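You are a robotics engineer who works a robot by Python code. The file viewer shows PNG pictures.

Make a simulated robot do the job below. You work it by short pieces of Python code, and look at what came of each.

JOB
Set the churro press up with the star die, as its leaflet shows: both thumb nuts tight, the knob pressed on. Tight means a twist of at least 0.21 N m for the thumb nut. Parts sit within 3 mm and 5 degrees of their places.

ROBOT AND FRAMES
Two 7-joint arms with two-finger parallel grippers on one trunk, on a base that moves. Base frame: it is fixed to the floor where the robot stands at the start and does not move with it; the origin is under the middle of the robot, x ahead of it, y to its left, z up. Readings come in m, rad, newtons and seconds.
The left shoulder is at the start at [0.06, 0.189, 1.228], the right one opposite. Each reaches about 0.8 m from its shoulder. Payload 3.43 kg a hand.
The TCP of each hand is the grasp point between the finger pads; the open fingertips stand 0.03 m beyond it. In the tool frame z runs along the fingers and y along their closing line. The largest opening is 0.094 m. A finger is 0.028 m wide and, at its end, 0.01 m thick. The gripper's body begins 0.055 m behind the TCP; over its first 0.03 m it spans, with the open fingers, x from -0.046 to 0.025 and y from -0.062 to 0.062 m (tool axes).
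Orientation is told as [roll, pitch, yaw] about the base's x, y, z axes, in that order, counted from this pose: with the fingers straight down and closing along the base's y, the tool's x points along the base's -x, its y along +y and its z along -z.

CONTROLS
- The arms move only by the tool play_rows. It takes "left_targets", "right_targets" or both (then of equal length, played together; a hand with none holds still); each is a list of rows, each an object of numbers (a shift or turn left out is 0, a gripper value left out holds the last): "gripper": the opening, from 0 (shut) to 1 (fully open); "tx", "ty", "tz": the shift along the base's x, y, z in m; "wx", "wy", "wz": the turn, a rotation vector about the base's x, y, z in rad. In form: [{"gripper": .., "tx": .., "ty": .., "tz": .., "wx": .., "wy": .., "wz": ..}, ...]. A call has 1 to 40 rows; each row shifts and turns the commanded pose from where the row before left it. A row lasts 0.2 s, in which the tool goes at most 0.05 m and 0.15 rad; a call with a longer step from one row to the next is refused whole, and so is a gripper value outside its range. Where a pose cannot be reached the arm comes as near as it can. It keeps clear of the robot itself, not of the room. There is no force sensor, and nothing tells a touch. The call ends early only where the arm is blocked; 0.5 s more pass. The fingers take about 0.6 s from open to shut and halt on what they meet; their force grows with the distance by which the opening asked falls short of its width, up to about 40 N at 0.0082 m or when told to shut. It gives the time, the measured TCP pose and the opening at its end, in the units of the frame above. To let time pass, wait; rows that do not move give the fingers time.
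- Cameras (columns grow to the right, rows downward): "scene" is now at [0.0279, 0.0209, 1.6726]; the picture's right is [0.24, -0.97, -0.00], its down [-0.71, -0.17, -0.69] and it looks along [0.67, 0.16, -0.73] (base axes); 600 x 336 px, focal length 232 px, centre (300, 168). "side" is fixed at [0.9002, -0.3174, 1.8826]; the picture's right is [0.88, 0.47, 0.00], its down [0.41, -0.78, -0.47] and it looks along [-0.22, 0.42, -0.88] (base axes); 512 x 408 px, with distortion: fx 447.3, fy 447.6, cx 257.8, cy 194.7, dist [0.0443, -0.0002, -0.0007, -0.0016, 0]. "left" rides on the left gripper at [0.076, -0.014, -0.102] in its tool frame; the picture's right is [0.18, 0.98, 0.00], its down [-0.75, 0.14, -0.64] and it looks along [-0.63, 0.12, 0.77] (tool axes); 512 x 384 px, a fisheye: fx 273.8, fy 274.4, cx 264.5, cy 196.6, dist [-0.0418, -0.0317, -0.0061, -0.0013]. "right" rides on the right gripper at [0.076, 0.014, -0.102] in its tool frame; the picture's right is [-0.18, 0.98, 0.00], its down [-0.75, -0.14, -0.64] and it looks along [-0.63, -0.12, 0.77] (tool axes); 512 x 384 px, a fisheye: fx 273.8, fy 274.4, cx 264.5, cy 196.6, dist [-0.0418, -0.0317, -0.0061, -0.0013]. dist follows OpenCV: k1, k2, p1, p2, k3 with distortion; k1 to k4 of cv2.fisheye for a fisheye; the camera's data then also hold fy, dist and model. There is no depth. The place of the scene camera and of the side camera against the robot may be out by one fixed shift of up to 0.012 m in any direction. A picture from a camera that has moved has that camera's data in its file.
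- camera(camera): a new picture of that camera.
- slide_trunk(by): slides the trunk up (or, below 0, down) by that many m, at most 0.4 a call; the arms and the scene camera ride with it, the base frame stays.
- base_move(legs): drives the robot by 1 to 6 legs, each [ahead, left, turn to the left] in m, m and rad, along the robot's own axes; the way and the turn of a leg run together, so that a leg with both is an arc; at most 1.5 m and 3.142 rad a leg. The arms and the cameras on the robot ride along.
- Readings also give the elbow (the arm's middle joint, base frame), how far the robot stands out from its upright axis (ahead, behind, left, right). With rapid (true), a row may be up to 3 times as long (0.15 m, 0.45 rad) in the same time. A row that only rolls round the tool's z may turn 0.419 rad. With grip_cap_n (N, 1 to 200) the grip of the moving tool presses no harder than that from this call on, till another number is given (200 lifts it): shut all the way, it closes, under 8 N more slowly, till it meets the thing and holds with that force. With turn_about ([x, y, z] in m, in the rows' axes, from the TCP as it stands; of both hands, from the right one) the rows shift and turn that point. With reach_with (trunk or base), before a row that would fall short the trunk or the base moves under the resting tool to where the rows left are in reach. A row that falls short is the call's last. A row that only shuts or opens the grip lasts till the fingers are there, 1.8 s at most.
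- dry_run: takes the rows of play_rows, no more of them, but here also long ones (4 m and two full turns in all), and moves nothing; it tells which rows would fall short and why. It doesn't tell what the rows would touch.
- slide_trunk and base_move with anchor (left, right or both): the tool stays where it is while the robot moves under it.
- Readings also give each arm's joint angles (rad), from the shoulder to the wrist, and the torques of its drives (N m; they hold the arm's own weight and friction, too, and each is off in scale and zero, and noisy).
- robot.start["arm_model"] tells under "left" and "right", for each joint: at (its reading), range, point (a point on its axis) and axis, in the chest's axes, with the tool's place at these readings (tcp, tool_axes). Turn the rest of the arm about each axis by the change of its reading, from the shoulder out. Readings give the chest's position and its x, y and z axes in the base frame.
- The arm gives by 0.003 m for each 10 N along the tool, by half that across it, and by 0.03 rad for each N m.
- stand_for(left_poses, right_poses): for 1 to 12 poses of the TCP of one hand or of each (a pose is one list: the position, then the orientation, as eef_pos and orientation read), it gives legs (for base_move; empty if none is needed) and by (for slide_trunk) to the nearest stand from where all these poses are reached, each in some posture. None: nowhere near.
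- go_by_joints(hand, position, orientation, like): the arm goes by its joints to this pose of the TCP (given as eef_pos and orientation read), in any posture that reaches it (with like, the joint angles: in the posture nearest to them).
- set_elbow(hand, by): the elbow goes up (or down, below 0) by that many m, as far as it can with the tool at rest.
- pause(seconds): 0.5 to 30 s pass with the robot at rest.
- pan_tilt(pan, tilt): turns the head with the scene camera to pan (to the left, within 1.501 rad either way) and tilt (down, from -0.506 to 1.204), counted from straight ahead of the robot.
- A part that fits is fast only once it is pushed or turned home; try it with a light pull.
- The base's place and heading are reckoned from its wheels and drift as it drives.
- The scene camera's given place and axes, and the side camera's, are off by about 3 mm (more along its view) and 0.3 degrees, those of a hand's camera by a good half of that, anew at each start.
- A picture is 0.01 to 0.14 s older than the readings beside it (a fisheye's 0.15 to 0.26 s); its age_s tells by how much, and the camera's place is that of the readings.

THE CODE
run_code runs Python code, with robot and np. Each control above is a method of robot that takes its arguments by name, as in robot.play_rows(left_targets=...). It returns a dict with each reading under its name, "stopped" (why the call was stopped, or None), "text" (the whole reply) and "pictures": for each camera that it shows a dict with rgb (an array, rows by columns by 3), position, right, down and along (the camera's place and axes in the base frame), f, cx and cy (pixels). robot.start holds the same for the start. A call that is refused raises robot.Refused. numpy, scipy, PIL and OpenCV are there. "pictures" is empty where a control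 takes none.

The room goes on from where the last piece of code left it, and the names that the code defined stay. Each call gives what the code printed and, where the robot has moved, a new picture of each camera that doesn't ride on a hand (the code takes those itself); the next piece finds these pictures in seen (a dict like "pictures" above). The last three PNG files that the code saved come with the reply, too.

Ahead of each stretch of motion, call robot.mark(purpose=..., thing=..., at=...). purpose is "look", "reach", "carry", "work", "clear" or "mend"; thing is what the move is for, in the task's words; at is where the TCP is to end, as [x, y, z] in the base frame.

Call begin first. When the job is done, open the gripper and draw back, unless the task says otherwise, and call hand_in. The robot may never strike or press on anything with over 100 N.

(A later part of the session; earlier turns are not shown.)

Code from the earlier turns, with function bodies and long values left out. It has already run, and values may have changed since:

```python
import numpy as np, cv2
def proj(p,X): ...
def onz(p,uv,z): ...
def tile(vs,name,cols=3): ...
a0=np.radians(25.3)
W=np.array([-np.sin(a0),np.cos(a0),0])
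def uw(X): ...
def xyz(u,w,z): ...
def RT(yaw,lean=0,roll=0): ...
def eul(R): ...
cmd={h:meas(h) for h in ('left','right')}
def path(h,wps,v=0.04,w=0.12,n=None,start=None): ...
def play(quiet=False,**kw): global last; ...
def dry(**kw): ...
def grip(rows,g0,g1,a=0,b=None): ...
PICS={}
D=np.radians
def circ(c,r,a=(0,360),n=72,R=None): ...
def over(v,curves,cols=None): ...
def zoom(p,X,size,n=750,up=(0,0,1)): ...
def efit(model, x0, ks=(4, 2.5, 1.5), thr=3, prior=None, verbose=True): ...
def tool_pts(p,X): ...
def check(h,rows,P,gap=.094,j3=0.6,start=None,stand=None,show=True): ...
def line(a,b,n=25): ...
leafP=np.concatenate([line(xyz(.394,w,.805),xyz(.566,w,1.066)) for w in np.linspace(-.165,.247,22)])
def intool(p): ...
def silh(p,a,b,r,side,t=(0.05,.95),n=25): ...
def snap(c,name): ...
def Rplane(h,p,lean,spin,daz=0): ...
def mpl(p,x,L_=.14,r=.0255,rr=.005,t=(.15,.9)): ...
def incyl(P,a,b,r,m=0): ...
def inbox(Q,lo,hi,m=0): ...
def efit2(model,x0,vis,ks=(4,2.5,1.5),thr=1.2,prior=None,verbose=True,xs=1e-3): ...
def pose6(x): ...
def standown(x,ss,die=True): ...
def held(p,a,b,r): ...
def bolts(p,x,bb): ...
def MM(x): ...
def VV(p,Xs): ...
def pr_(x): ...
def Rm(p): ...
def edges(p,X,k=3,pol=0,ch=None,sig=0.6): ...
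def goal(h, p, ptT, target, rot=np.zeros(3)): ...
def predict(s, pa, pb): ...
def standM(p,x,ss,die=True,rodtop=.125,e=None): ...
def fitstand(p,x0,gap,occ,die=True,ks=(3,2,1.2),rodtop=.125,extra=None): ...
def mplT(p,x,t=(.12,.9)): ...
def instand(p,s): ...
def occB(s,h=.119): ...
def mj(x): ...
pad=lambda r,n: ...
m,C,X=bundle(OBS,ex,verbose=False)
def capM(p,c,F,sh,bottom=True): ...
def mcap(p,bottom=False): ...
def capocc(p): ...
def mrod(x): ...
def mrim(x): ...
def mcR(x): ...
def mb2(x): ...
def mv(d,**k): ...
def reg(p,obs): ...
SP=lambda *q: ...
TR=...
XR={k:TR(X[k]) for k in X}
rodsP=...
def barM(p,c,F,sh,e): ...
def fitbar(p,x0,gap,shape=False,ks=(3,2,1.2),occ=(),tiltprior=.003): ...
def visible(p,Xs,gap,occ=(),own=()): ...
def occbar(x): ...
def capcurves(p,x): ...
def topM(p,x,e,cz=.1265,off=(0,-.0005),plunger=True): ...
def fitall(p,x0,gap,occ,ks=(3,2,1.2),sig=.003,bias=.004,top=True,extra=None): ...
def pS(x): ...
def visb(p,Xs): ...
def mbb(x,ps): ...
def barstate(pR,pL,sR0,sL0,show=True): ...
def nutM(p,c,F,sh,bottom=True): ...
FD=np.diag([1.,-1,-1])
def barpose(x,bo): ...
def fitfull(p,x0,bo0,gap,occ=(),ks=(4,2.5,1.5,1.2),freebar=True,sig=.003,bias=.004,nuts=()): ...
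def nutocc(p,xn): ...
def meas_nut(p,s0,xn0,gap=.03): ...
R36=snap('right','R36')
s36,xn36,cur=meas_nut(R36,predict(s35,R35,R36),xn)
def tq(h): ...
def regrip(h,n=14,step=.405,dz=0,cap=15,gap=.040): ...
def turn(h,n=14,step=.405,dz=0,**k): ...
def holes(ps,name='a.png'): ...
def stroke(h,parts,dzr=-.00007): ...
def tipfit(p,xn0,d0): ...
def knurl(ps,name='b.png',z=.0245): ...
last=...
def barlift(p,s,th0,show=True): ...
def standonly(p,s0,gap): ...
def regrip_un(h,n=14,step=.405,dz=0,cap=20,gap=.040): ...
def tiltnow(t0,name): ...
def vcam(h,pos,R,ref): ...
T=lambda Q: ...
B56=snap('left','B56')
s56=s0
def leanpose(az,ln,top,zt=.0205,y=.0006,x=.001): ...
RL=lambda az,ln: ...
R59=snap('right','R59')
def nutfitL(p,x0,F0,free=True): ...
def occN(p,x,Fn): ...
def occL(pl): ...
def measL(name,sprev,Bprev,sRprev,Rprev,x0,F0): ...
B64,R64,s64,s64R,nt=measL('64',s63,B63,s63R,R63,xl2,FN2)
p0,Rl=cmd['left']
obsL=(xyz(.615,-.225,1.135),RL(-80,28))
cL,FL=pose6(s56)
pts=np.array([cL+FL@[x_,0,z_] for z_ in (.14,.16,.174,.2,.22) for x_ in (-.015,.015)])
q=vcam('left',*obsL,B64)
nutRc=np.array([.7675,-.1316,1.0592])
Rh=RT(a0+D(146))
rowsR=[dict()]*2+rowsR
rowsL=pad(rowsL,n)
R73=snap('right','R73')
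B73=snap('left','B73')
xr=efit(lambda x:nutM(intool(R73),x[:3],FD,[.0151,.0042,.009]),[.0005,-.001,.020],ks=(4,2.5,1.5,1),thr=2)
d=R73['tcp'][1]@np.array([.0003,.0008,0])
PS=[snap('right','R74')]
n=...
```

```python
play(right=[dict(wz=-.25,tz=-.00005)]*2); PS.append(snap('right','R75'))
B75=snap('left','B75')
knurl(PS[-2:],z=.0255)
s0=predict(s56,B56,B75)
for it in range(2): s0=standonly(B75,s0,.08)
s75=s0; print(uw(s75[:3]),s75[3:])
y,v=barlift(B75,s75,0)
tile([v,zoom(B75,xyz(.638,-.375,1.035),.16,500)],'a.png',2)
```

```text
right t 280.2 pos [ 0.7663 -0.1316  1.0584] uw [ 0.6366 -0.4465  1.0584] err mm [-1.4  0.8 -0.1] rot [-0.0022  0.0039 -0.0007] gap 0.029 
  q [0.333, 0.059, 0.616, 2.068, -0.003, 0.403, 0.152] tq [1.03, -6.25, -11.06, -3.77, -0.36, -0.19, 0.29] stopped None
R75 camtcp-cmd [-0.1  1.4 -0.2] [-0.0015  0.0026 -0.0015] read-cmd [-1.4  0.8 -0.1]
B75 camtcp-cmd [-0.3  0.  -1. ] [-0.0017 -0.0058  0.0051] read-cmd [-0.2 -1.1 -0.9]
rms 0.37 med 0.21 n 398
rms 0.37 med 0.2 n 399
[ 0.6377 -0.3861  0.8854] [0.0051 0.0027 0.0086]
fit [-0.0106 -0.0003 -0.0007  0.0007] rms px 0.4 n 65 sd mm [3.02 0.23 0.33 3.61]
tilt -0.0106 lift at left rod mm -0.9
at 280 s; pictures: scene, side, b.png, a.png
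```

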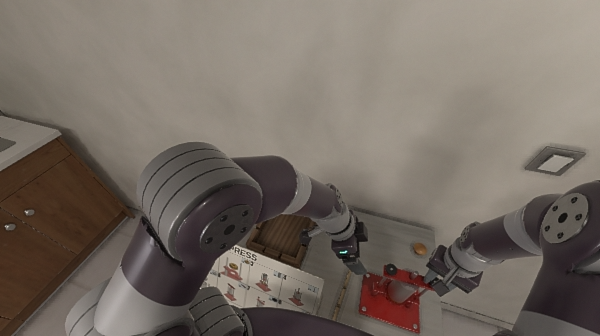

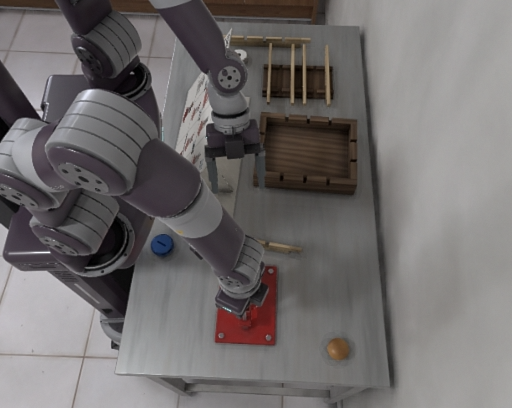

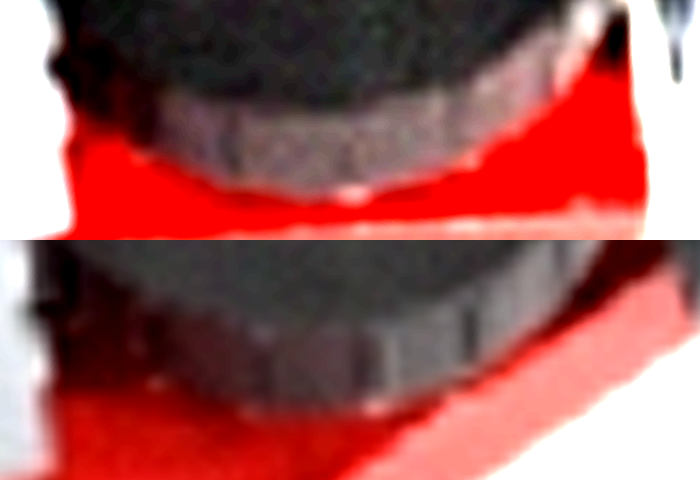

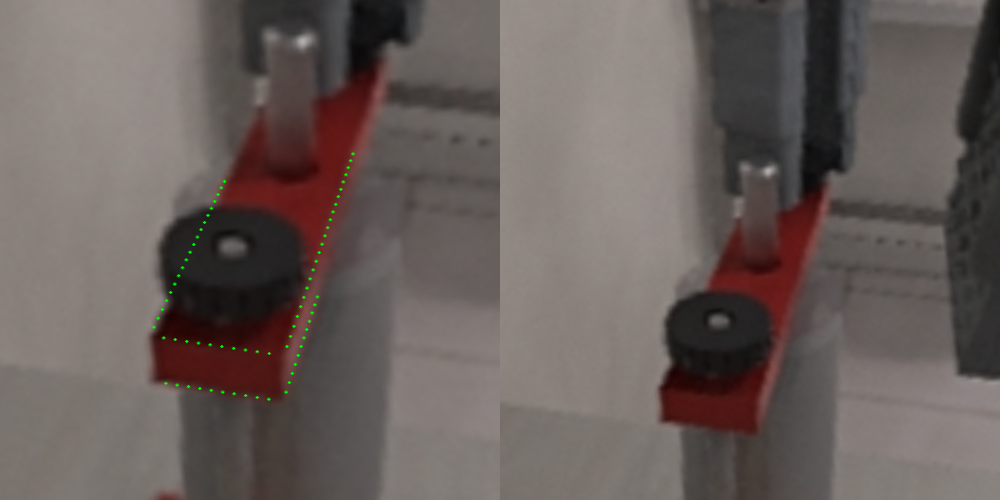

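```python
kn=XR['knob']
names=['r2','r3','r4','r5','R31c','R37','R59','B59','R55']
PICS['R59']=R59
vs=[]
for n in ['r2','r3','r4','R37','B56','B60','R56','b10']:
    p=PICS[n]; K_=kn if n[0].isupper() else X['knob']
    d=p['position']-K_; print(n,np.round(uw(p['position']),3),round(np.linalg.norm(d),3),round(np.degrees(np.arcsin(d[2]/np.linalg.norm(d)))))
    vs.append(zoom(p,K_,.08,375))
tile(vs,'a.png',4)
```

```text
r2 [ 0.724 -0.368  0.955] 0.218 36
r3 [ 0.735 -0.37   0.886] 0.177 19
r4 [ 0.734 -0.369  0.885] 0.178 19
R37 [ 0.587 -0.388  1.164] 0.444 50
B56 [ 0.622 -0.216  1.121] 0.467 39
B60 [ 0.568 -0.403  1.16 ] 0.449 48
R56 [ 0.596 -0.608  1.231] 0.494 55
b10 [ 0.619 -0.136  1.183] 0.554 40
at 280 s; pictures: a.png
```

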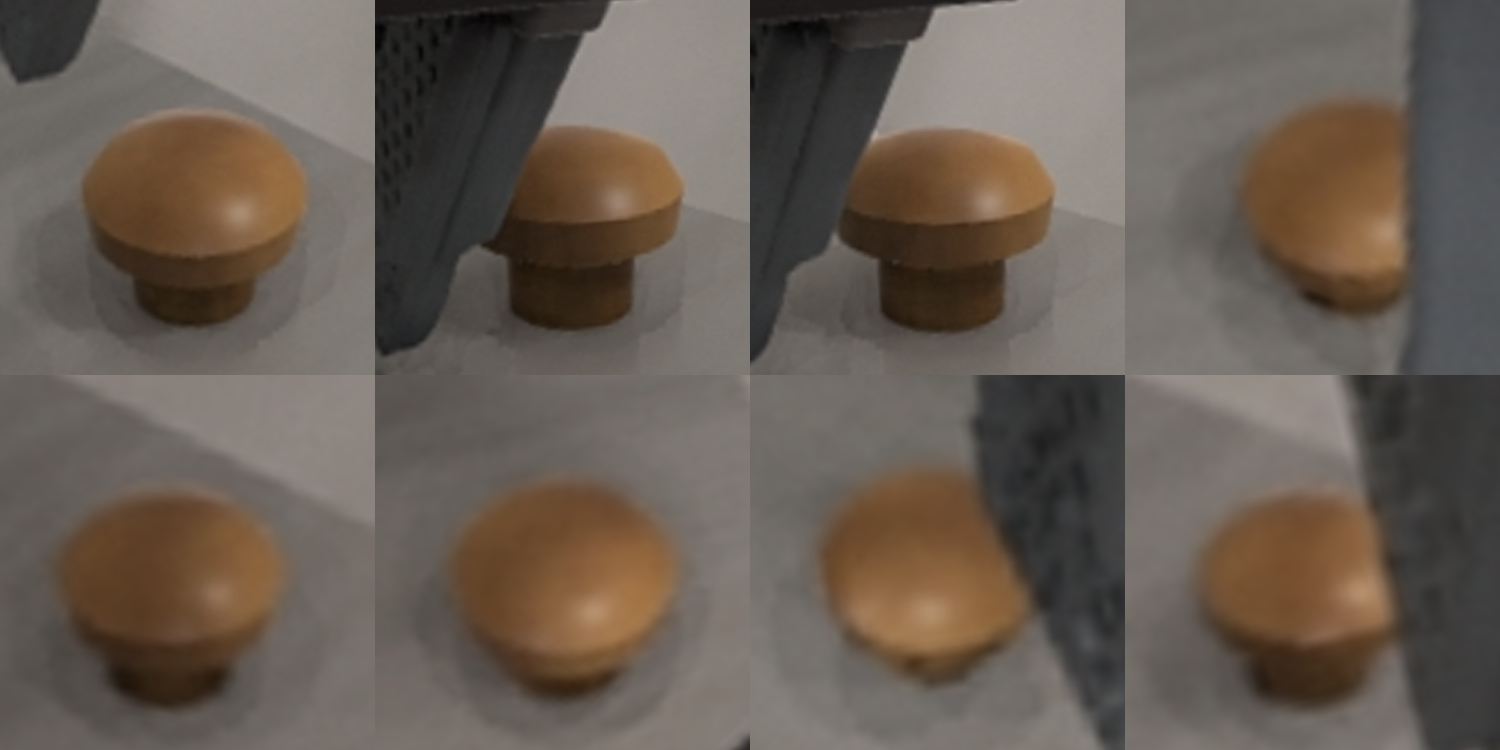

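```python
def knobM(p,c,F,sh,neck=True,far=False):
    # c: centre of the neck's bottom; sh: r1,z1,r2,z2,rn
    r1,z1,r2,z2,rn=sh; e=F.T@(p['position']-c); a=np.degrees(np.arctan2(e[1],e[0])); T=lambda Q:c+np.asarray(Q,float)@F.T
    o=[T(circ([0,0,z1],r1,(a-100,a+100) if not far else (a-180,a+176),60)),T(circ([0,0,z2],r2,(a-65,a+65),30))]
    if neck:
        o.append(T(circ([0,0,0],rn,(a-65,a+65),20)))
    return [(p,x_,0) for x_ in o]
def fitknob(ps,c0):
    def mdl(x): 
        o=[]
        for i,p in enumerate(ps):
            c=np.r_[x[5+2*i:7+2*i],.801]; o+=knobM(p,c,np.eye(3),x[:5])
            if i==0:
                for sd in (1,-1): o.append((p,silh(p,c+[0,0,.001],c+[0,0,.009],x[4],sd,(0,1),8),0))
        return o
    x0=np.r_[.0235,.026,.0235,.017,.014,np.ravel(c0)]
    x,cur=efit2(mdl,x0,lambda p_,Xs:visible(p_,Xs,.058 if p_ is PICS['r4'] else .085),ks=(4,2.5,1.5,1.2)); return x,cur,mdl
ps=[PICS['r4'],PICS['r2']]
c0=[]
for p,uv in zip(ps,[(192,308),(194,293)]):
    c0.append(onz(zoom(p,X['knob'],.08,375),uv,.801)[:2])
x,cur,mdl=fitknob(ps,c0); print(x)
tile([over(zoom(p,np.r_[x[5+2*i:7+2*i],.82],.07,700),[m[1] for m in mdl(x) if m[0] is p],[0]*9) for i,p in enumerate(ps)],'a.png',2)
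```

```text
rms 0.42 med 0.17 n 136
[ 0.0235  0.027   0.0173  0.0107  0.0137  0.9755 -0.0808  0.9759 -0.0816]
at 280 s; pictures: a.png
```

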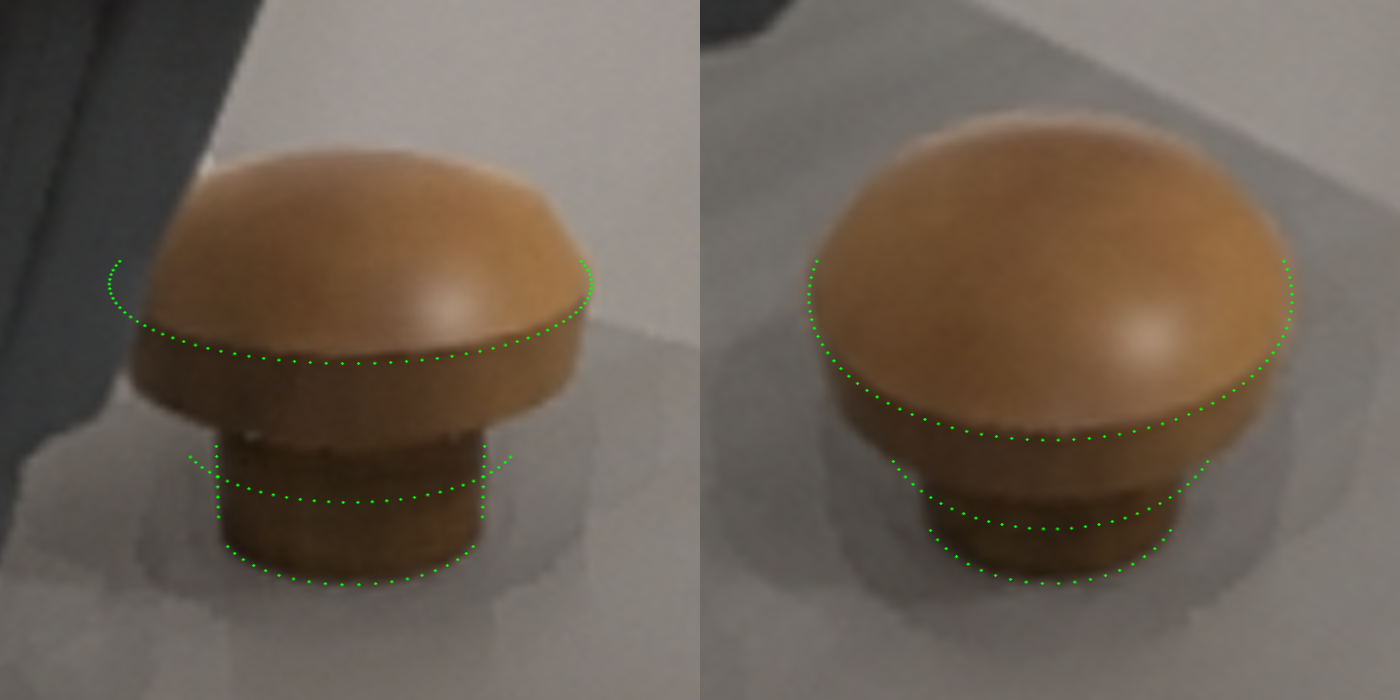

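```python
x0=np.r_[.0237,.028,.0225,.018,.0137,x[5:]]
x,cur=efit2(mdl,x0,lambda p_,Xs:visible(p_,Xs,.058 if p_ is PICS['r4'] else .085),ks=(1.5,1.2,1)); print(x)
KS=x[:5].copy()
tile([over(zoom(p,np.r_[x[5+2*i:7+2*i],.82],.07,700),[m[1] for m in mdl(x) if m[0] is p]+[circ(np.r_[x[5+2*i:7+2*i],.801+.037],.018,n=30)],[0]*(5 if i==0 else 3)+[2]) for i,p in enumerate(ps)],'a.png',2)
kb=TR(np.r_[(x[5:7]+x[7:9])/2,.801]); kb=np.ravel(kb); print(uw(kb))
p0,Rr=cmd['right']; print(np.degrees(eul(Rr)[2]-a0))
Rk=RT(a0+D(10))
gK=np.r_[kb[:2],.801+.013+.029]
preK=gK+[0,0,.045]
rows=[dict(gripper=.042/.094)]+path('right',[(p0+[0,0,.035],Rr),(xyz(.68,-.465,1.105),RT(a0+D(-20))),(xyz(.79,-.49,1.03),RT(a0+D(-3))),(np.r_[kb[:2],.94],Rk),(preK,Rk)],v=.04)
grip(rows,.042,.07,5,10)
check('right',rows,rodsP,gap=.042,j3=.4,show=True)
r=dry(right=rows+[mv([0,0,-.045])])
```

```text
rms 0.23 med 0.12 n 204
[ 0.0235  0.0279  0.0222  0.0186  0.0137  0.9755 -0.0808  0.976  -0.0816]
[ 0.85   -0.4922  0.7986]
-23.022549563592186
[ 0.637 -0.448  1.059] [ 0.34  0.19  0.41  2.19 -0.    0.34  0.14] 0.0 {'finger': 11, 'body': 55, 'cam': 104, 'wrist': 90, 'fore': 165}
[ 0.637 -0.448  1.073] [ 0.34  0.15  0.4   2.19 -0.    0.4   0.14] 0.0 {'finger': 16, 'body': 69, 'cam': 116, 'wrist': 103, 'fore': 179}
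[ 0.639 -0.448  1.096] [ 0.34  0.08  0.4   2.17 -0.    0.49  0.14] 0.0 {'finger': 18, 'body': 92, 'cam': 136, 'wrist': 125, 'fore': 202}
[ 0.676 -0.463  1.105] [ 0.35  0.15  0.4   2.01 -0.    0.59  0.08] 0.0 {'finger': 49, 'body': 106, 'cam': 134, 'wrist': 142, 'fore': 217}
[ 0.708 -0.474  1.098] [ 0.36  0.24  0.4   1.87 -0.    0.63  0.01] 0.0 {'finger': 69, 'body': 114, 'cam': 127, 'wrist': 149, 'fore': 220}
[ 0.74  -0.482  1.078] [ 0.35  0.37  0.4   1.74 -0.    0.64 -0.07] 0.0 {'finger': 84, 'body': 118, 'cam': 114, 'wrist': 149, 'fore': 214}
[ 0.77  -0.487  1.051] [ 0.35  0.5   0.4   1.6  -0.    0.64 -0.15] 0.0 {'finger': 103, 'body': 126, 'cam': 104, 'wrist': 148, 'fore': 207}
[ 0.796 -0.491  1.024] [ 0.34  0.62  0.4   1.47 -0.    0.65 -0.23] 0.0 {'finger': 123, 'body': 130, 'cam': 97, 'wrist': 150, 'fore': 204}
[ 0.823 -0.492  0.996] [ 0.33  0.75  0.4   1.32 -0.    0.68 -0.31] 0.0 {'finger': 144, 'body': 138, 'cam': 98, 'wrist': 158, 'fore': 201}
[ 0.844 -0.492  0.964] [ 0.32  0.88  0.4   1.16 -0.    0.7  -0.39] 0.0 {'finger': 160, 'body': 150, 'cam': 104, 'wrist': 164, 'fore': 190}
[ 0.85  -0.492  0.929] [ 0.31  0.98  0.4   1.09 -0.    0.67 -0.41] 0.0 {'finger': 166, 'body': 155, 'cam': 104, 'wrist': 158, 'fore': 171}
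[ 0.85  -0.492  0.9  ] [ 0.31  1.06  0.4   1.03 -0.    0.64 -0.41] 0.0 {'finger': 173, 'body': 155, 'cam': 103, 'wrist': 153, 'fore': 154}
[ 0.85  -0.492  0.888] [ 0.31  1.1   0.4   1.01 -0.    0.64 -0.41] 0.0 {'finger': 176, 'body': 155, 'cam': 103, 'wrist': 152, 'fore': 147}
min mm {'finger': 11, 'body': 55, 'cam': 97, 'wrist': 90, 'fore': 147}
every row is in reach
at 280 s; pictures: scene, side, a.png
```

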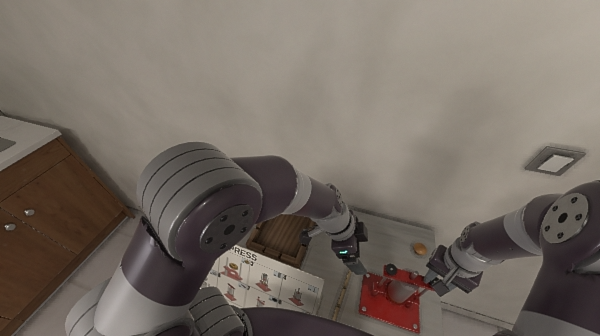

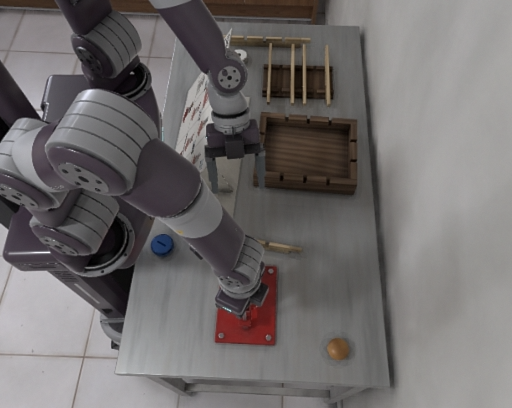

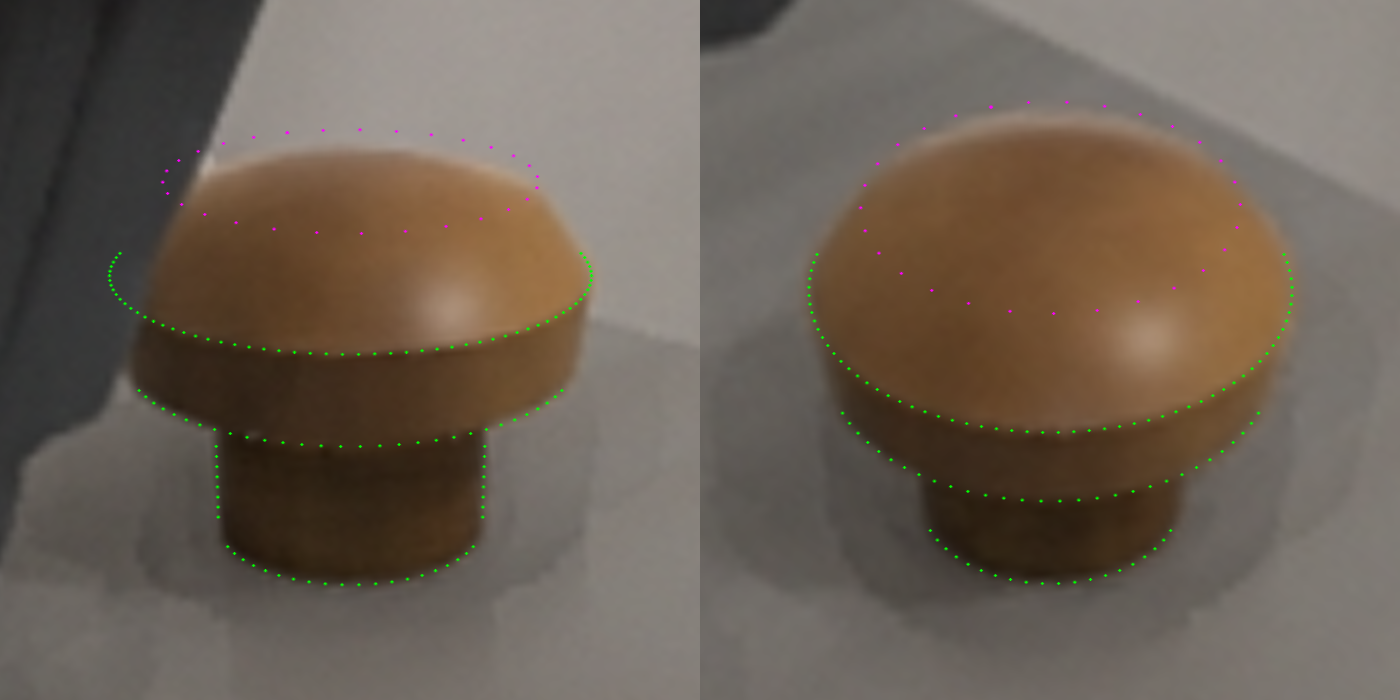

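```python
robot.mark(purpose='reach',thing='knob',at=list(gK))
play(right=rows+[dict(),dict(),dict()])
R76=snap('right','R76'); B76=snap('left','B76'); p=R76
def headM(p,c,F,sh=None,a1=125):
    r1,z1,r2,z2,rn=KS if sh is None else sh; e=F.T@(p['position']-c); a=np.degrees(np.arctan2(e[1],e[0])); T=lambda Q:c+np.asarray(Q,float)@F.T
    return [(p,T(circ([0,0,z1],r1,(a-a1,a+a1),70)),0),(p,T(circ([0,0,z2],r2,(a-45,a+45),20)),0)]
tile([over(zoom(p,np.r_[kb[:2],.825],.1,750),[m[1] for m in headM(p,np.r_[kb[:2],.801],np.eye(3))]),zoom(B76,xyz(.638,-.385,1.035),.16,750)],'a.png',2)
```

```text
right t 283.8 pos [ 0.9766 -0.0816  0.888 ] uw [ 0.8481 -0.4911  0.888 ] err mm [-2.2  0.2 -0. ] rot [-0.0039  0.0021 -0.0071] gap 0.0697 
  q [0.311, 1.087, 0.377, 1.059, -0.003, 0.618, -0.396] tq [-0.21, -14.96, -14.33, -4.41, -0.07, -0.02, -0.02] stopped None
R76 camtcp-cmd [-1.1 -0.2  1.5] [-0.0016  0.0007 -0.0034] read-cmd [-2.2  0.2 -0. ]
B76 camtcp-cmd [ 0.2 -1.9 -1.5] [-0.0012 -0.0064  0.005 ] read-cmd [ 1.4 -2.8 -1. ]
at 284 s; pictures: scene, side, a.png
```

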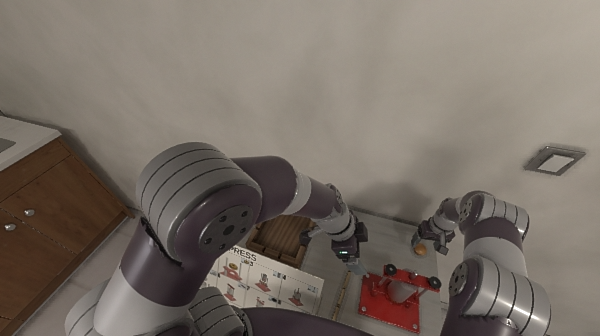

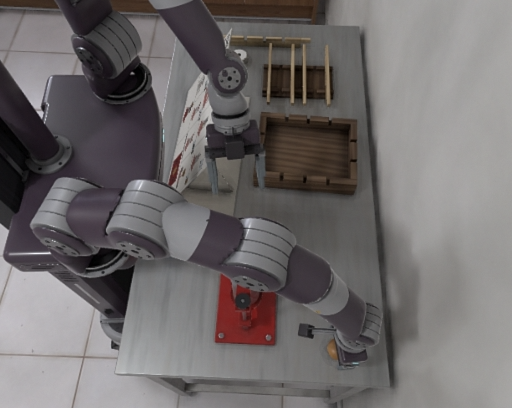

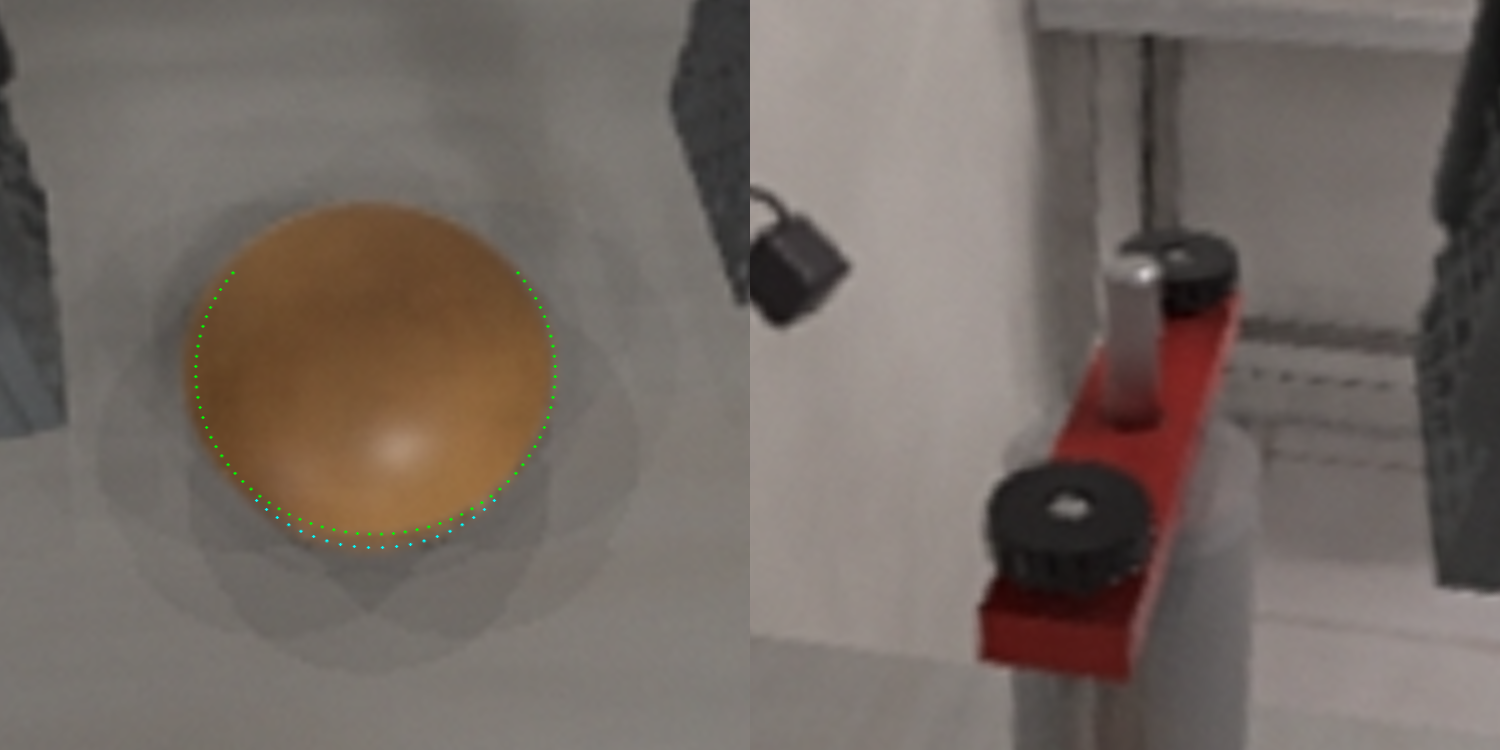

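```python
def headsil(p,c,F,r,dz=.0094,r2f=.945):
    # c: centre of the widest circle
    e=F.T@(p['position']-c); a=np.degrees(np.arctan2(e[1],e[0])); T=lambda Q:c+np.asarray(Q,float)@F.T
    return [(p,T(circ([0,0,0],r,(a+70,a+290),70)),0),(p,T(circ([0,0,-dz],r*r2f,(a-35,a+35),16)),0)]
x=efit(lambda x:headsil(p,np.r_[x[:2],.829],np.eye(3),x[2]),np.r_[kb[:2],.024],ks=(3,2,1.2),thr=2)
kc=np.r_[x[:2],.829]; rK=x[2]; print(uw(kc),rK)
vs=[over(zoom(p,kc,.07,700),[m[1] for m in headsil(p,kc,np.eye(3),rK)])]
g,Rg=goal('right',R76,np.array([.0005,-.001,.014]),kc)
print(uw(g),uw(cmd['right'][0]))
if np.linalg.norm((g-cmd['right'][0])[:2])<.006:
    rows=path('right',[(g,Rg)],v=.02)
    grip(rows,.07,.06)
    rows+= [dict(),dict(gripper=0.0),dict(),dict()]
    play(right=rows,grip_cap_n=40)
    R77=snap('right','R77'); q=intool(R77)
    vs.append(over(zoom(q,np.array([.0005,-.001,.014]),.08,700,up=(0,0,-1)),[m[1] for m in headsil(q,np.array([.0005,-.001,.014]),FD,rK)]))
tile(vs,'a.png',2)
```

```text
fit [ 0.9786 -0.081   0.024 ] rms px 0.31 n 82 sd mm [0.05 0.05 0.04]
[ 0.8501 -0.4914  0.829 ] 0.023993809809655302
[ 0.8515 -0.4906  0.8415] [ 0.85   -0.4922  0.888 ]
right t 286.0 pos [ 0.9784 -0.0798  0.8402] uw [ 0.8505 -0.4903  0.8402] err mm [-1.1 -0.2 -1.3] rot [-0.0016 -0.0012  0.0019] gap 0.0457 
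  q [0.309, 1.243, 0.354, 0.948, -0.003, 0.593, -0.405] tq [-0.07, -14.77, -13.61, -4.3, -0.12, 0.11, 0.0] stopped None
R77 camtcp-cmd [ 1.2 -0.2 -0.2] [-0.0009 -0.0026  0.0024] read-cmd [-1.1 -0.2 -1.3]
at 286 s; pictures: scene, side, a.png
```

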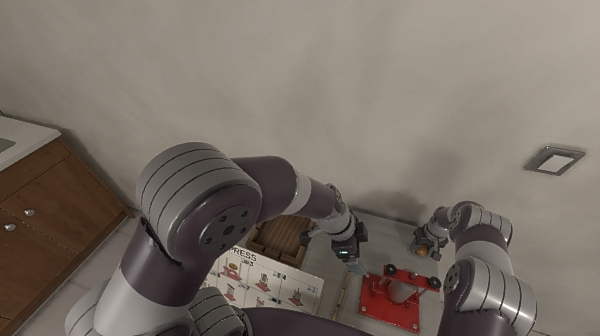

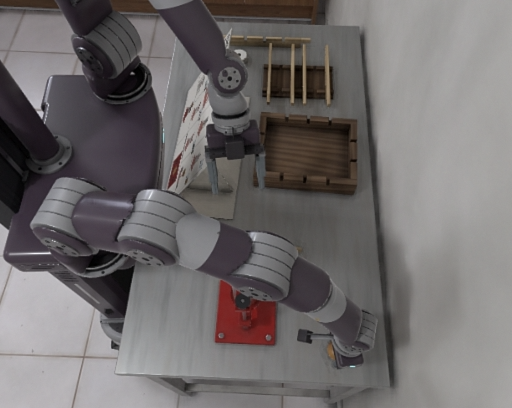

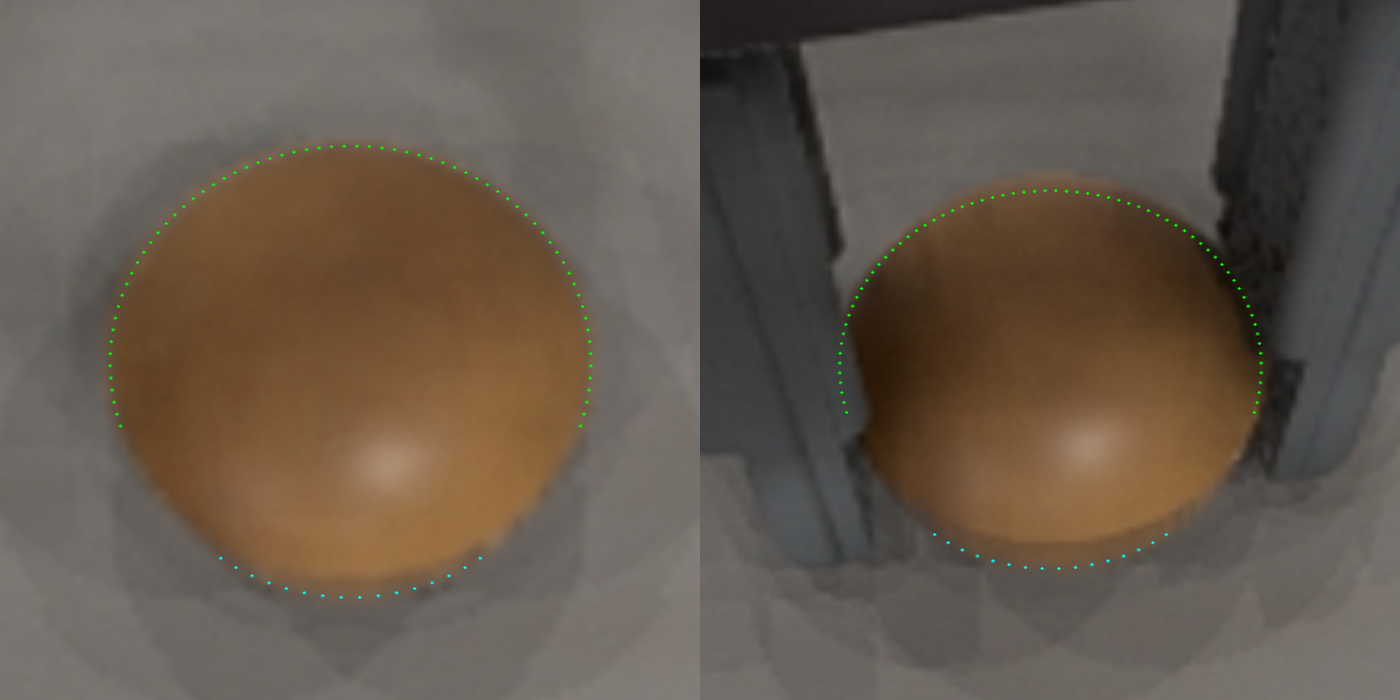

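```python
print('by motion',R77['tcp'][1].T@(kc-R77['tcp'][0]))
def headfront(p,c,F,r=.024):
    e=F.T@(p['position']-c); a=np.degrees(np.arctan2(e[1],e[0])); T=lambda Q:c+np.asarray(Q,float)@F.T
    return [(p,T(circ([0,0,0],r,(a-58,a+72),50)),0),(p,T(circ([0,0,-.0095],r*.945,(a-35,a+35),16)),0),(p,T(circ([0,0,0],r,(a+110,a+130),8)),0),(p,T(circ([0,0,0],r,(a-130,a-112),8)),0)]
q=intool(R77)
xk=efit(lambda x:headfront(q,x,FD),[-.0005,-.001,.0135],ks=(2,1.2,1),thr=1.5)
tile([over(zoom(q,xk,.065,750,up=(0,0,-1)),[m[1] for m in headfront(q,xk,FD)]+[circ(xk-[0,0,.008],.018,n=40)])],'a.png',1)
c,F=pose6(s36); ptip=c+F@[0,-.0005,.174]; print(uw(ptip))
p0,Rr=cmd['right']
hovK=ptip+[0,0,.025+.0285+.0135]
rows=path('right',[(p0+[0,0,.05],Rr),(xyz(.83,-.48,.99),Rr),(xyz(.76,-.445,1.10),Rr),(xyz(.68,-.41,1.133),Rr),(hovK,Rr)],v=.04)
check('right',rows,rodsP,gap=.048,j3=.4,show=True)
r=dry(right=rows)
```

```text
by motion [0.0024 0.0004 0.0122]
fit [ 0.0013 -0.0011  0.0122] rms px 0.41 n 79 sd mm [0.13 0.06 0.26]
[ 0.6407 -0.3912  1.0601]
[ 0.852 -0.491  0.852] [ 0.31  1.2   0.4   0.93 -0.    0.62 -0.4 ] 0.0 {'finger': 191, 'body': 163, 'cam': 105, 'wrist': 153, 'fore': 126}
[ 0.852 -0.491  0.88 ] [ 0.31  1.12  0.4   1.   -0.    0.63 -0.4 ] 0.0 {'finger': 185, 'body': 157, 'cam': 105, 'wrist': 153, 'fore': 143}
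[ 0.85  -0.49   0.914] [ 0.31  1.02  0.4   1.08 -0.    0.65 -0.4 ] 0.0 {'finger': 173, 'body': 154, 'cam': 102, 'wrist': 154, 'fore': 162}
[ 0.843 -0.486  0.949] [ 0.3   0.9   0.4   1.17 -0.    0.66 -0.4 ] 0.0 {'finger': 161, 'body': 146, 'cam': 98, 'wrist': 155, 'fore': 179}
[ 0.833 -0.481  0.982] [ 0.3   0.8   0.4   1.27 -0.    0.67 -0.39] 0.0 {'finger': 150, 'body': 138, 'cam': 98, 'wrist': 158, 'fore': 194}
[ 0.821 -0.475  1.014] [ 0.29  0.69  0.4   1.36 -0.    0.69 -0.39] 0.0 {'finger': 137, 'body': 136, 'cam': 105, 'wrist': 162, 'fore': 206}
[ 0.805 -0.467  1.046] [ 0.28  0.57  0.4   1.46 -0.    0.71 -0.38] 0.0 {'finger': 122, 'body': 138, 'cam': 117, 'wrist': 165, 'fore': 217}
[ 0.785 -0.457  1.075] [ 0.27  0.46  0.4   1.56 -0.    0.73 -0.36] 0.0 {'finger': 106, 'body': 133, 'cam': 125, 'wrist': 165, 'fore': 226}
[ 0.763 -0.447  1.097] [ 0.25  0.35  0.4   1.66 -0.    0.73 -0.35] 0.0 {'finger': 95, 'body': 130, 'cam': 134, 'wrist': 165, 'fore': 232}
[ 0.737 -0.435  1.115] [ 0.23  0.25  0.4   1.77 -0.    0.73 -0.33] 0.0 {'finger': 82, 'body': 128, 'cam': 143, 'wrist': 164, 'fore': 235}
[ 0.706 -0.422  1.128] [ 0.21  0.14  0.4   1.89 -0.    0.71 -0.3 ] 0.0 {'finger': 61, 'body': 130, 'cam': 155, 'wrist': 162, 'fore': 238}
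[ 0.675 -0.408  1.133] [ 0.17  0.04  0.4   2.02 -0.    0.68 -0.27] 0.0 {'finger': 48, 'body': 130, 'cam': 163, 'wrist': 158, 'fore': 236}
[ 0.65  -0.396  1.13 ] [ 0.14 -0.02  0.4   2.13 -0.    0.63 -0.23] 0.0 {'finger': 46, 'body': 126, 'cam': 167, 'wrist': 151, 'fore': 230}
[ 0.641 -0.391  1.127] [ 0.12 -0.03  0.4   2.17 -0.    0.61 -0.22] 0.0 {'finger': 42, 'body': 123, 'cam': 169, 'wrist': 149, 'fore': 228}
min mm {'finger': 42, 'body': 123, 'cam': 98, 'wrist': 149, 'fore': 126}
every row is in reach
at 286 s; pictures: scene, side, a.png
```

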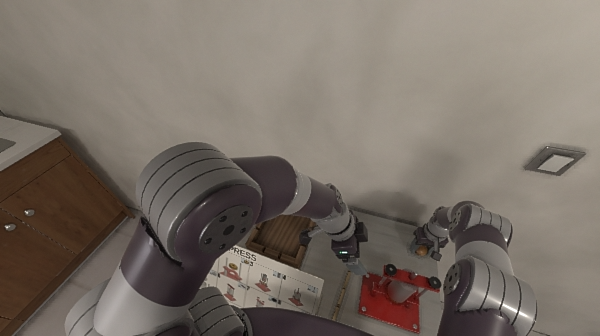

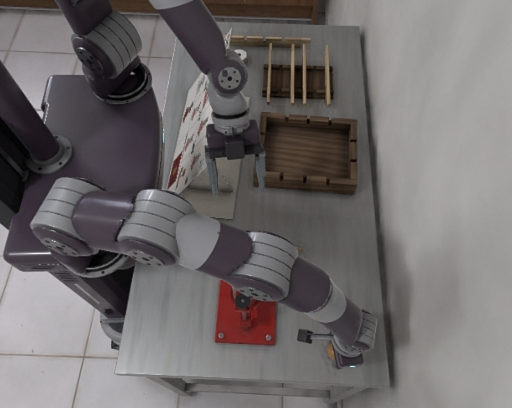

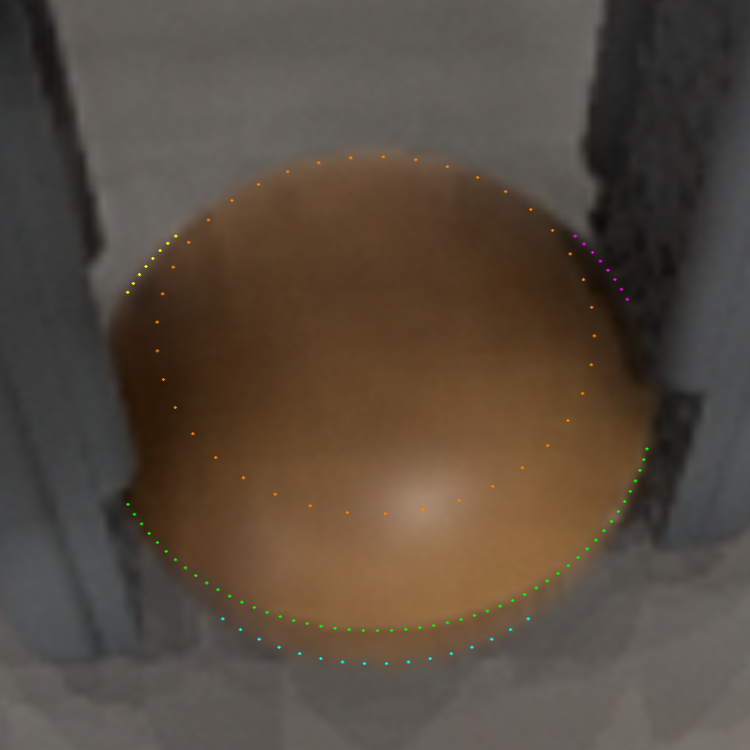

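```python
kbot=xk+[0,0,.0285]
hovK=xyz(.6385,-.3915,1.060)+[0,0,.02]-Rr@kbot
rows=path('right',[(p0+[0,0,.05],Rr),(xyz(.83,-.48,.99),Rr),(xyz(.76,-.445,1.10),Rr),(xyz(.68,-.41,1.13),Rr),(hovK,Rr)],v=.04)
robot.mark(purpose='carry',thing='knob',at=list(hovK-[0,0,.035]))
play(right=rows+[dict(),dict(),dict()])
R78=snap('right','R78'); B78=snap('left','B78')
q=intool(R78); xk2=efit(lambda x:headfront(q,x,FD),xk,ks=(2,1.2,1),thr=1.5)
tile([zoom(R78,xyz(.639,-.392,1.07),.13,750),zoom(B78,xyz(.638,-.388,1.07),.13,750)],'a.png',2)
```

```text
right t 289.5 pos [ 0.7427 -0.0783  1.1227] uw [ 0.638  -0.3882  1.1227] err mm [-2.3  1.2  2. ] rot [-0.0038 -0.0015  0.0019] gap 0.0457 
  q [0.115, -0.12, 0.517, 2.103, -0.005, 0.641, -0.209] tq [-0.31, -5.55, -11.08, -4.81, -0.11, 0.03, 0.02] stopped None
R78 camtcp-cmd [-2.4  1.2  1.2] [ 0.0005 -0.0023  0.0034] read-cmd [-2.3  1.2  2. ]
B78 camtcp-cmd [-0.2 -1.9 -1.2] [-0.0014 -0.0044  0.0042] read-cmd [ 1.  -2.8 -0.7]
fit [ 0.0014 -0.001   0.0118] rms px 0.39 n 77 sd mm [0.12 0.06 0.24]
at 290 s; pictures: scene, side, a.png
```

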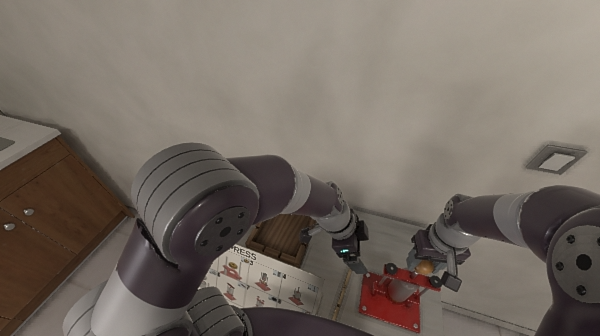

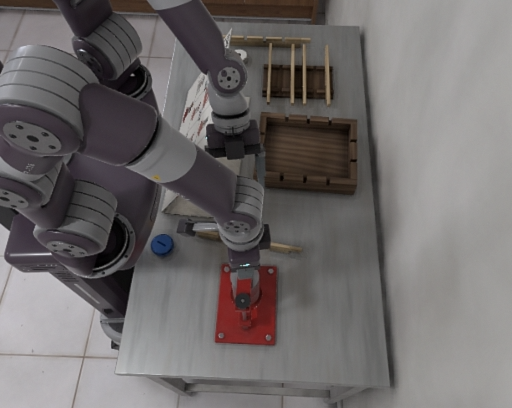

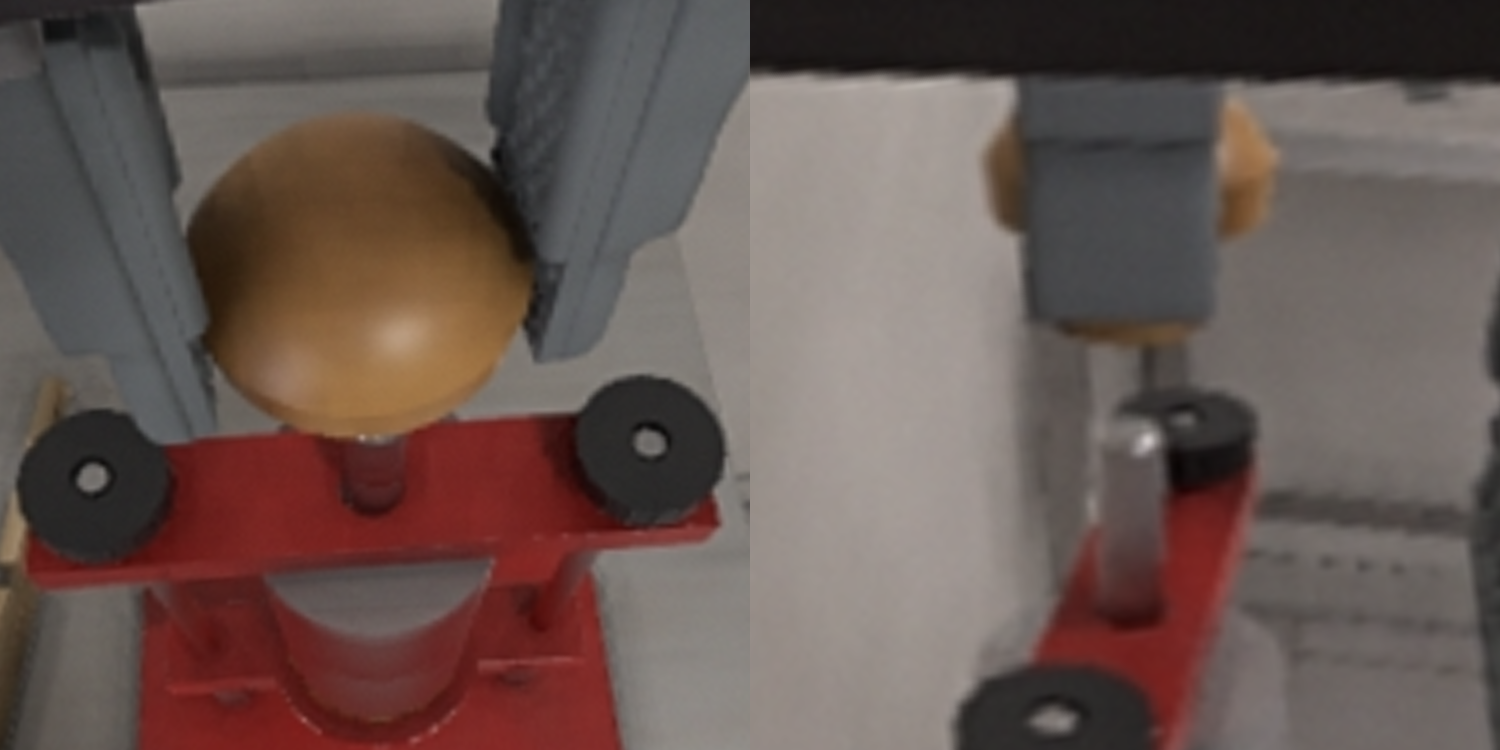

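```python
boT=np.array([0,-.0005,.002,.138])
def occK(p,x):
    a=tool_pts(p,x); z=p['tcp'][1][:,2]; return [(a-z*.008,a+z*.01,.0255),(a,a+z*.0285,.015)]
def occHand(pl,shift):
    tp,tR=pl['tcp']
    def f(P):
        Q=(P-tp-shift)@tR; return inbox(Q,[-.028,-.045,-.06],[.028,.045,.044])|inbox(Q,[-.05,-.065,-.2],[.03,.065,-.05])
    return f
def knobpair(R,B,sR0,sB0,xk0,po=None):
    xk_=efit(lambda x:headfront(intool(R),x,FD),xk0,ks=(2,1.2,1),thr=1.5)
    for it in range(2): sR0,boR,curR=fitfull(R,sR0,boT,.046,occK(R,xk_),ks=(4,2.5,1.5,1.2) if it==0 else (2,1.2),nuts=(-1,1))
    for it in range(2): sB0,boB,curB=fitfull(B,sB0,boT,.08,[occHand(R,W*.005)],ks=(3,2,1.2) if it==0 else (2,1.2),nuts=(-1,1))
    qR=instand(R,sR0); qB=instand(B,sB0)
    kR=tool_pts(qR,xk_); print('knob centre by right cam',kR)
    return sR0,sB0,qR,qB,xk_,kR
s78R,s78B,qR,qB,xk2,kR=knobpair(R78,B78,predict(s36,R36,R78),predict(s75,B75,B78),xk2)
def plM(y):
    o=[]
    for sd in (1,-1):
        o.append((qB,silh(qB,np.r_[y,.143],np.r_[y,.158],.006,sd,(0,1),10),0))
        o.append((qR,silh(qR,np.r_[y,.141],np.r_[y,.160],.006,sd,(0,1),10),0))
    o.append((qB,silh(qB,np.r_[y,.160],np.r_[y,.171],.006,1,(0,1),8),0)); o.append((qB,silh(qB,np.r_[y,.160],np.r_[y,.171],.006,-1,(0,1),8),0))
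    return o
po=efit(plM,[0,-.0005],ks=(1.5,1),thr=1.5)
def knobB(q,k):
    e=q['position']-k; a=np.degrees(np.arctan2(e[1],e[0]))
    o=[]
    for sd in (1,-1): o.append((q,circ(k-[0,0,.0095],.0227,(a+sd*45,a+sd*75),8),0)); 
    for sd in (1,-1):
        d=np.array([np.cos(D(a+sd*86)),np.sin(D(a+sd*86)),0]); o.append((q,line(k+d*.0239-[0,0,.001],k+d*.0228-[0,0,.0085],8),0))
    o.append((q,circ(k-[0,0,.0285],.014,(a-40,a+40),14),0))
    return o
rd=kR-qR['position']; rd/=np.linalg.norm(rd)
y=efit(lambda y:knobB(qB,kR+rd*y[0]+[0,0,y[1]]),[0,0],ks=(2,1.2),thr=1.5,prior=lambda y:y[1]/.001*.3); kJ=kR+rd*y[0]
print('joint knob centre',kJ,'plunger',po,'tool axis',qR['tcp'][1][:,2])
tile([over(zoom(qR,np.array([0,0,.17]),.1,750),[m[1] for m in plM(po) if m[0] is qR]+[m[1] for m in headfront(qR,kR,np.eye(3))]),over(zoom(qB,np.array([0,0,.185]),.1,750),[m[1] for m in plM(po) if m[0] is qB]+[m[1] for m in knobB(qB,kJ+[0,0,y[1]])]+[circ(np.r_[po,.174],.0045,n=20)])],'a.png',2)
```

```text
fit [ 0.0014 -0.0011  0.0118] rms px 0.38 n 77 sd mm [0.11 0.06 0.23]
rms 0.45 med 0.25 n 452
stand [ 0.6363 -0.3917  0.8869] [0.001  0.0008 0.012 ] bar [-0.0005  0.0006  0.0035  0.1375] top [ 0.6364 -0.3919  1.0369]
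rms 0.45 med 0.25 n 453
stand [ 0.6363 -0.3917  0.887 ] [0.0007 0.0011 0.0117] bar [-0.0005  0.0005  0.0034  0.1375] top [ 0.6364 -0.3919  1.037 ]
rms 0.41 med 0.19 n 496
stand [ 0.6373 -0.3875  0.8847] [0.0054 0.0029 0.0088] bar [-0.0003 -0.0004  0.0066  0.1375] top [ 0.6373 -0.3884  1.0347]
rms 0.4 med 0.2 n 498
stand [ 0.6373 -0.3875  0.8846] [0.0055 0.0029 0.0086] bar [-0.0002 -0.0004  0.0066  0.1375] top [ 0.6373 -0.3884  1.0346]
knob centre by right cam [0.0003 0.0026 0.2231]
fit [-0.0003 -0.0001] rms px 0.41 n 50 sd mm [0.14 0.11]
fit [-0.0014  0.0017] rms px 0.26 n 41 sd mm [0.14 0.15]
joint knob centre [-0.0005  0.0026  0.2242] plunger [-0.0003 -0.0001] tool axis [ 0.003  -0.0017 -1.    ]
at 290 s; pictures: a.png
```

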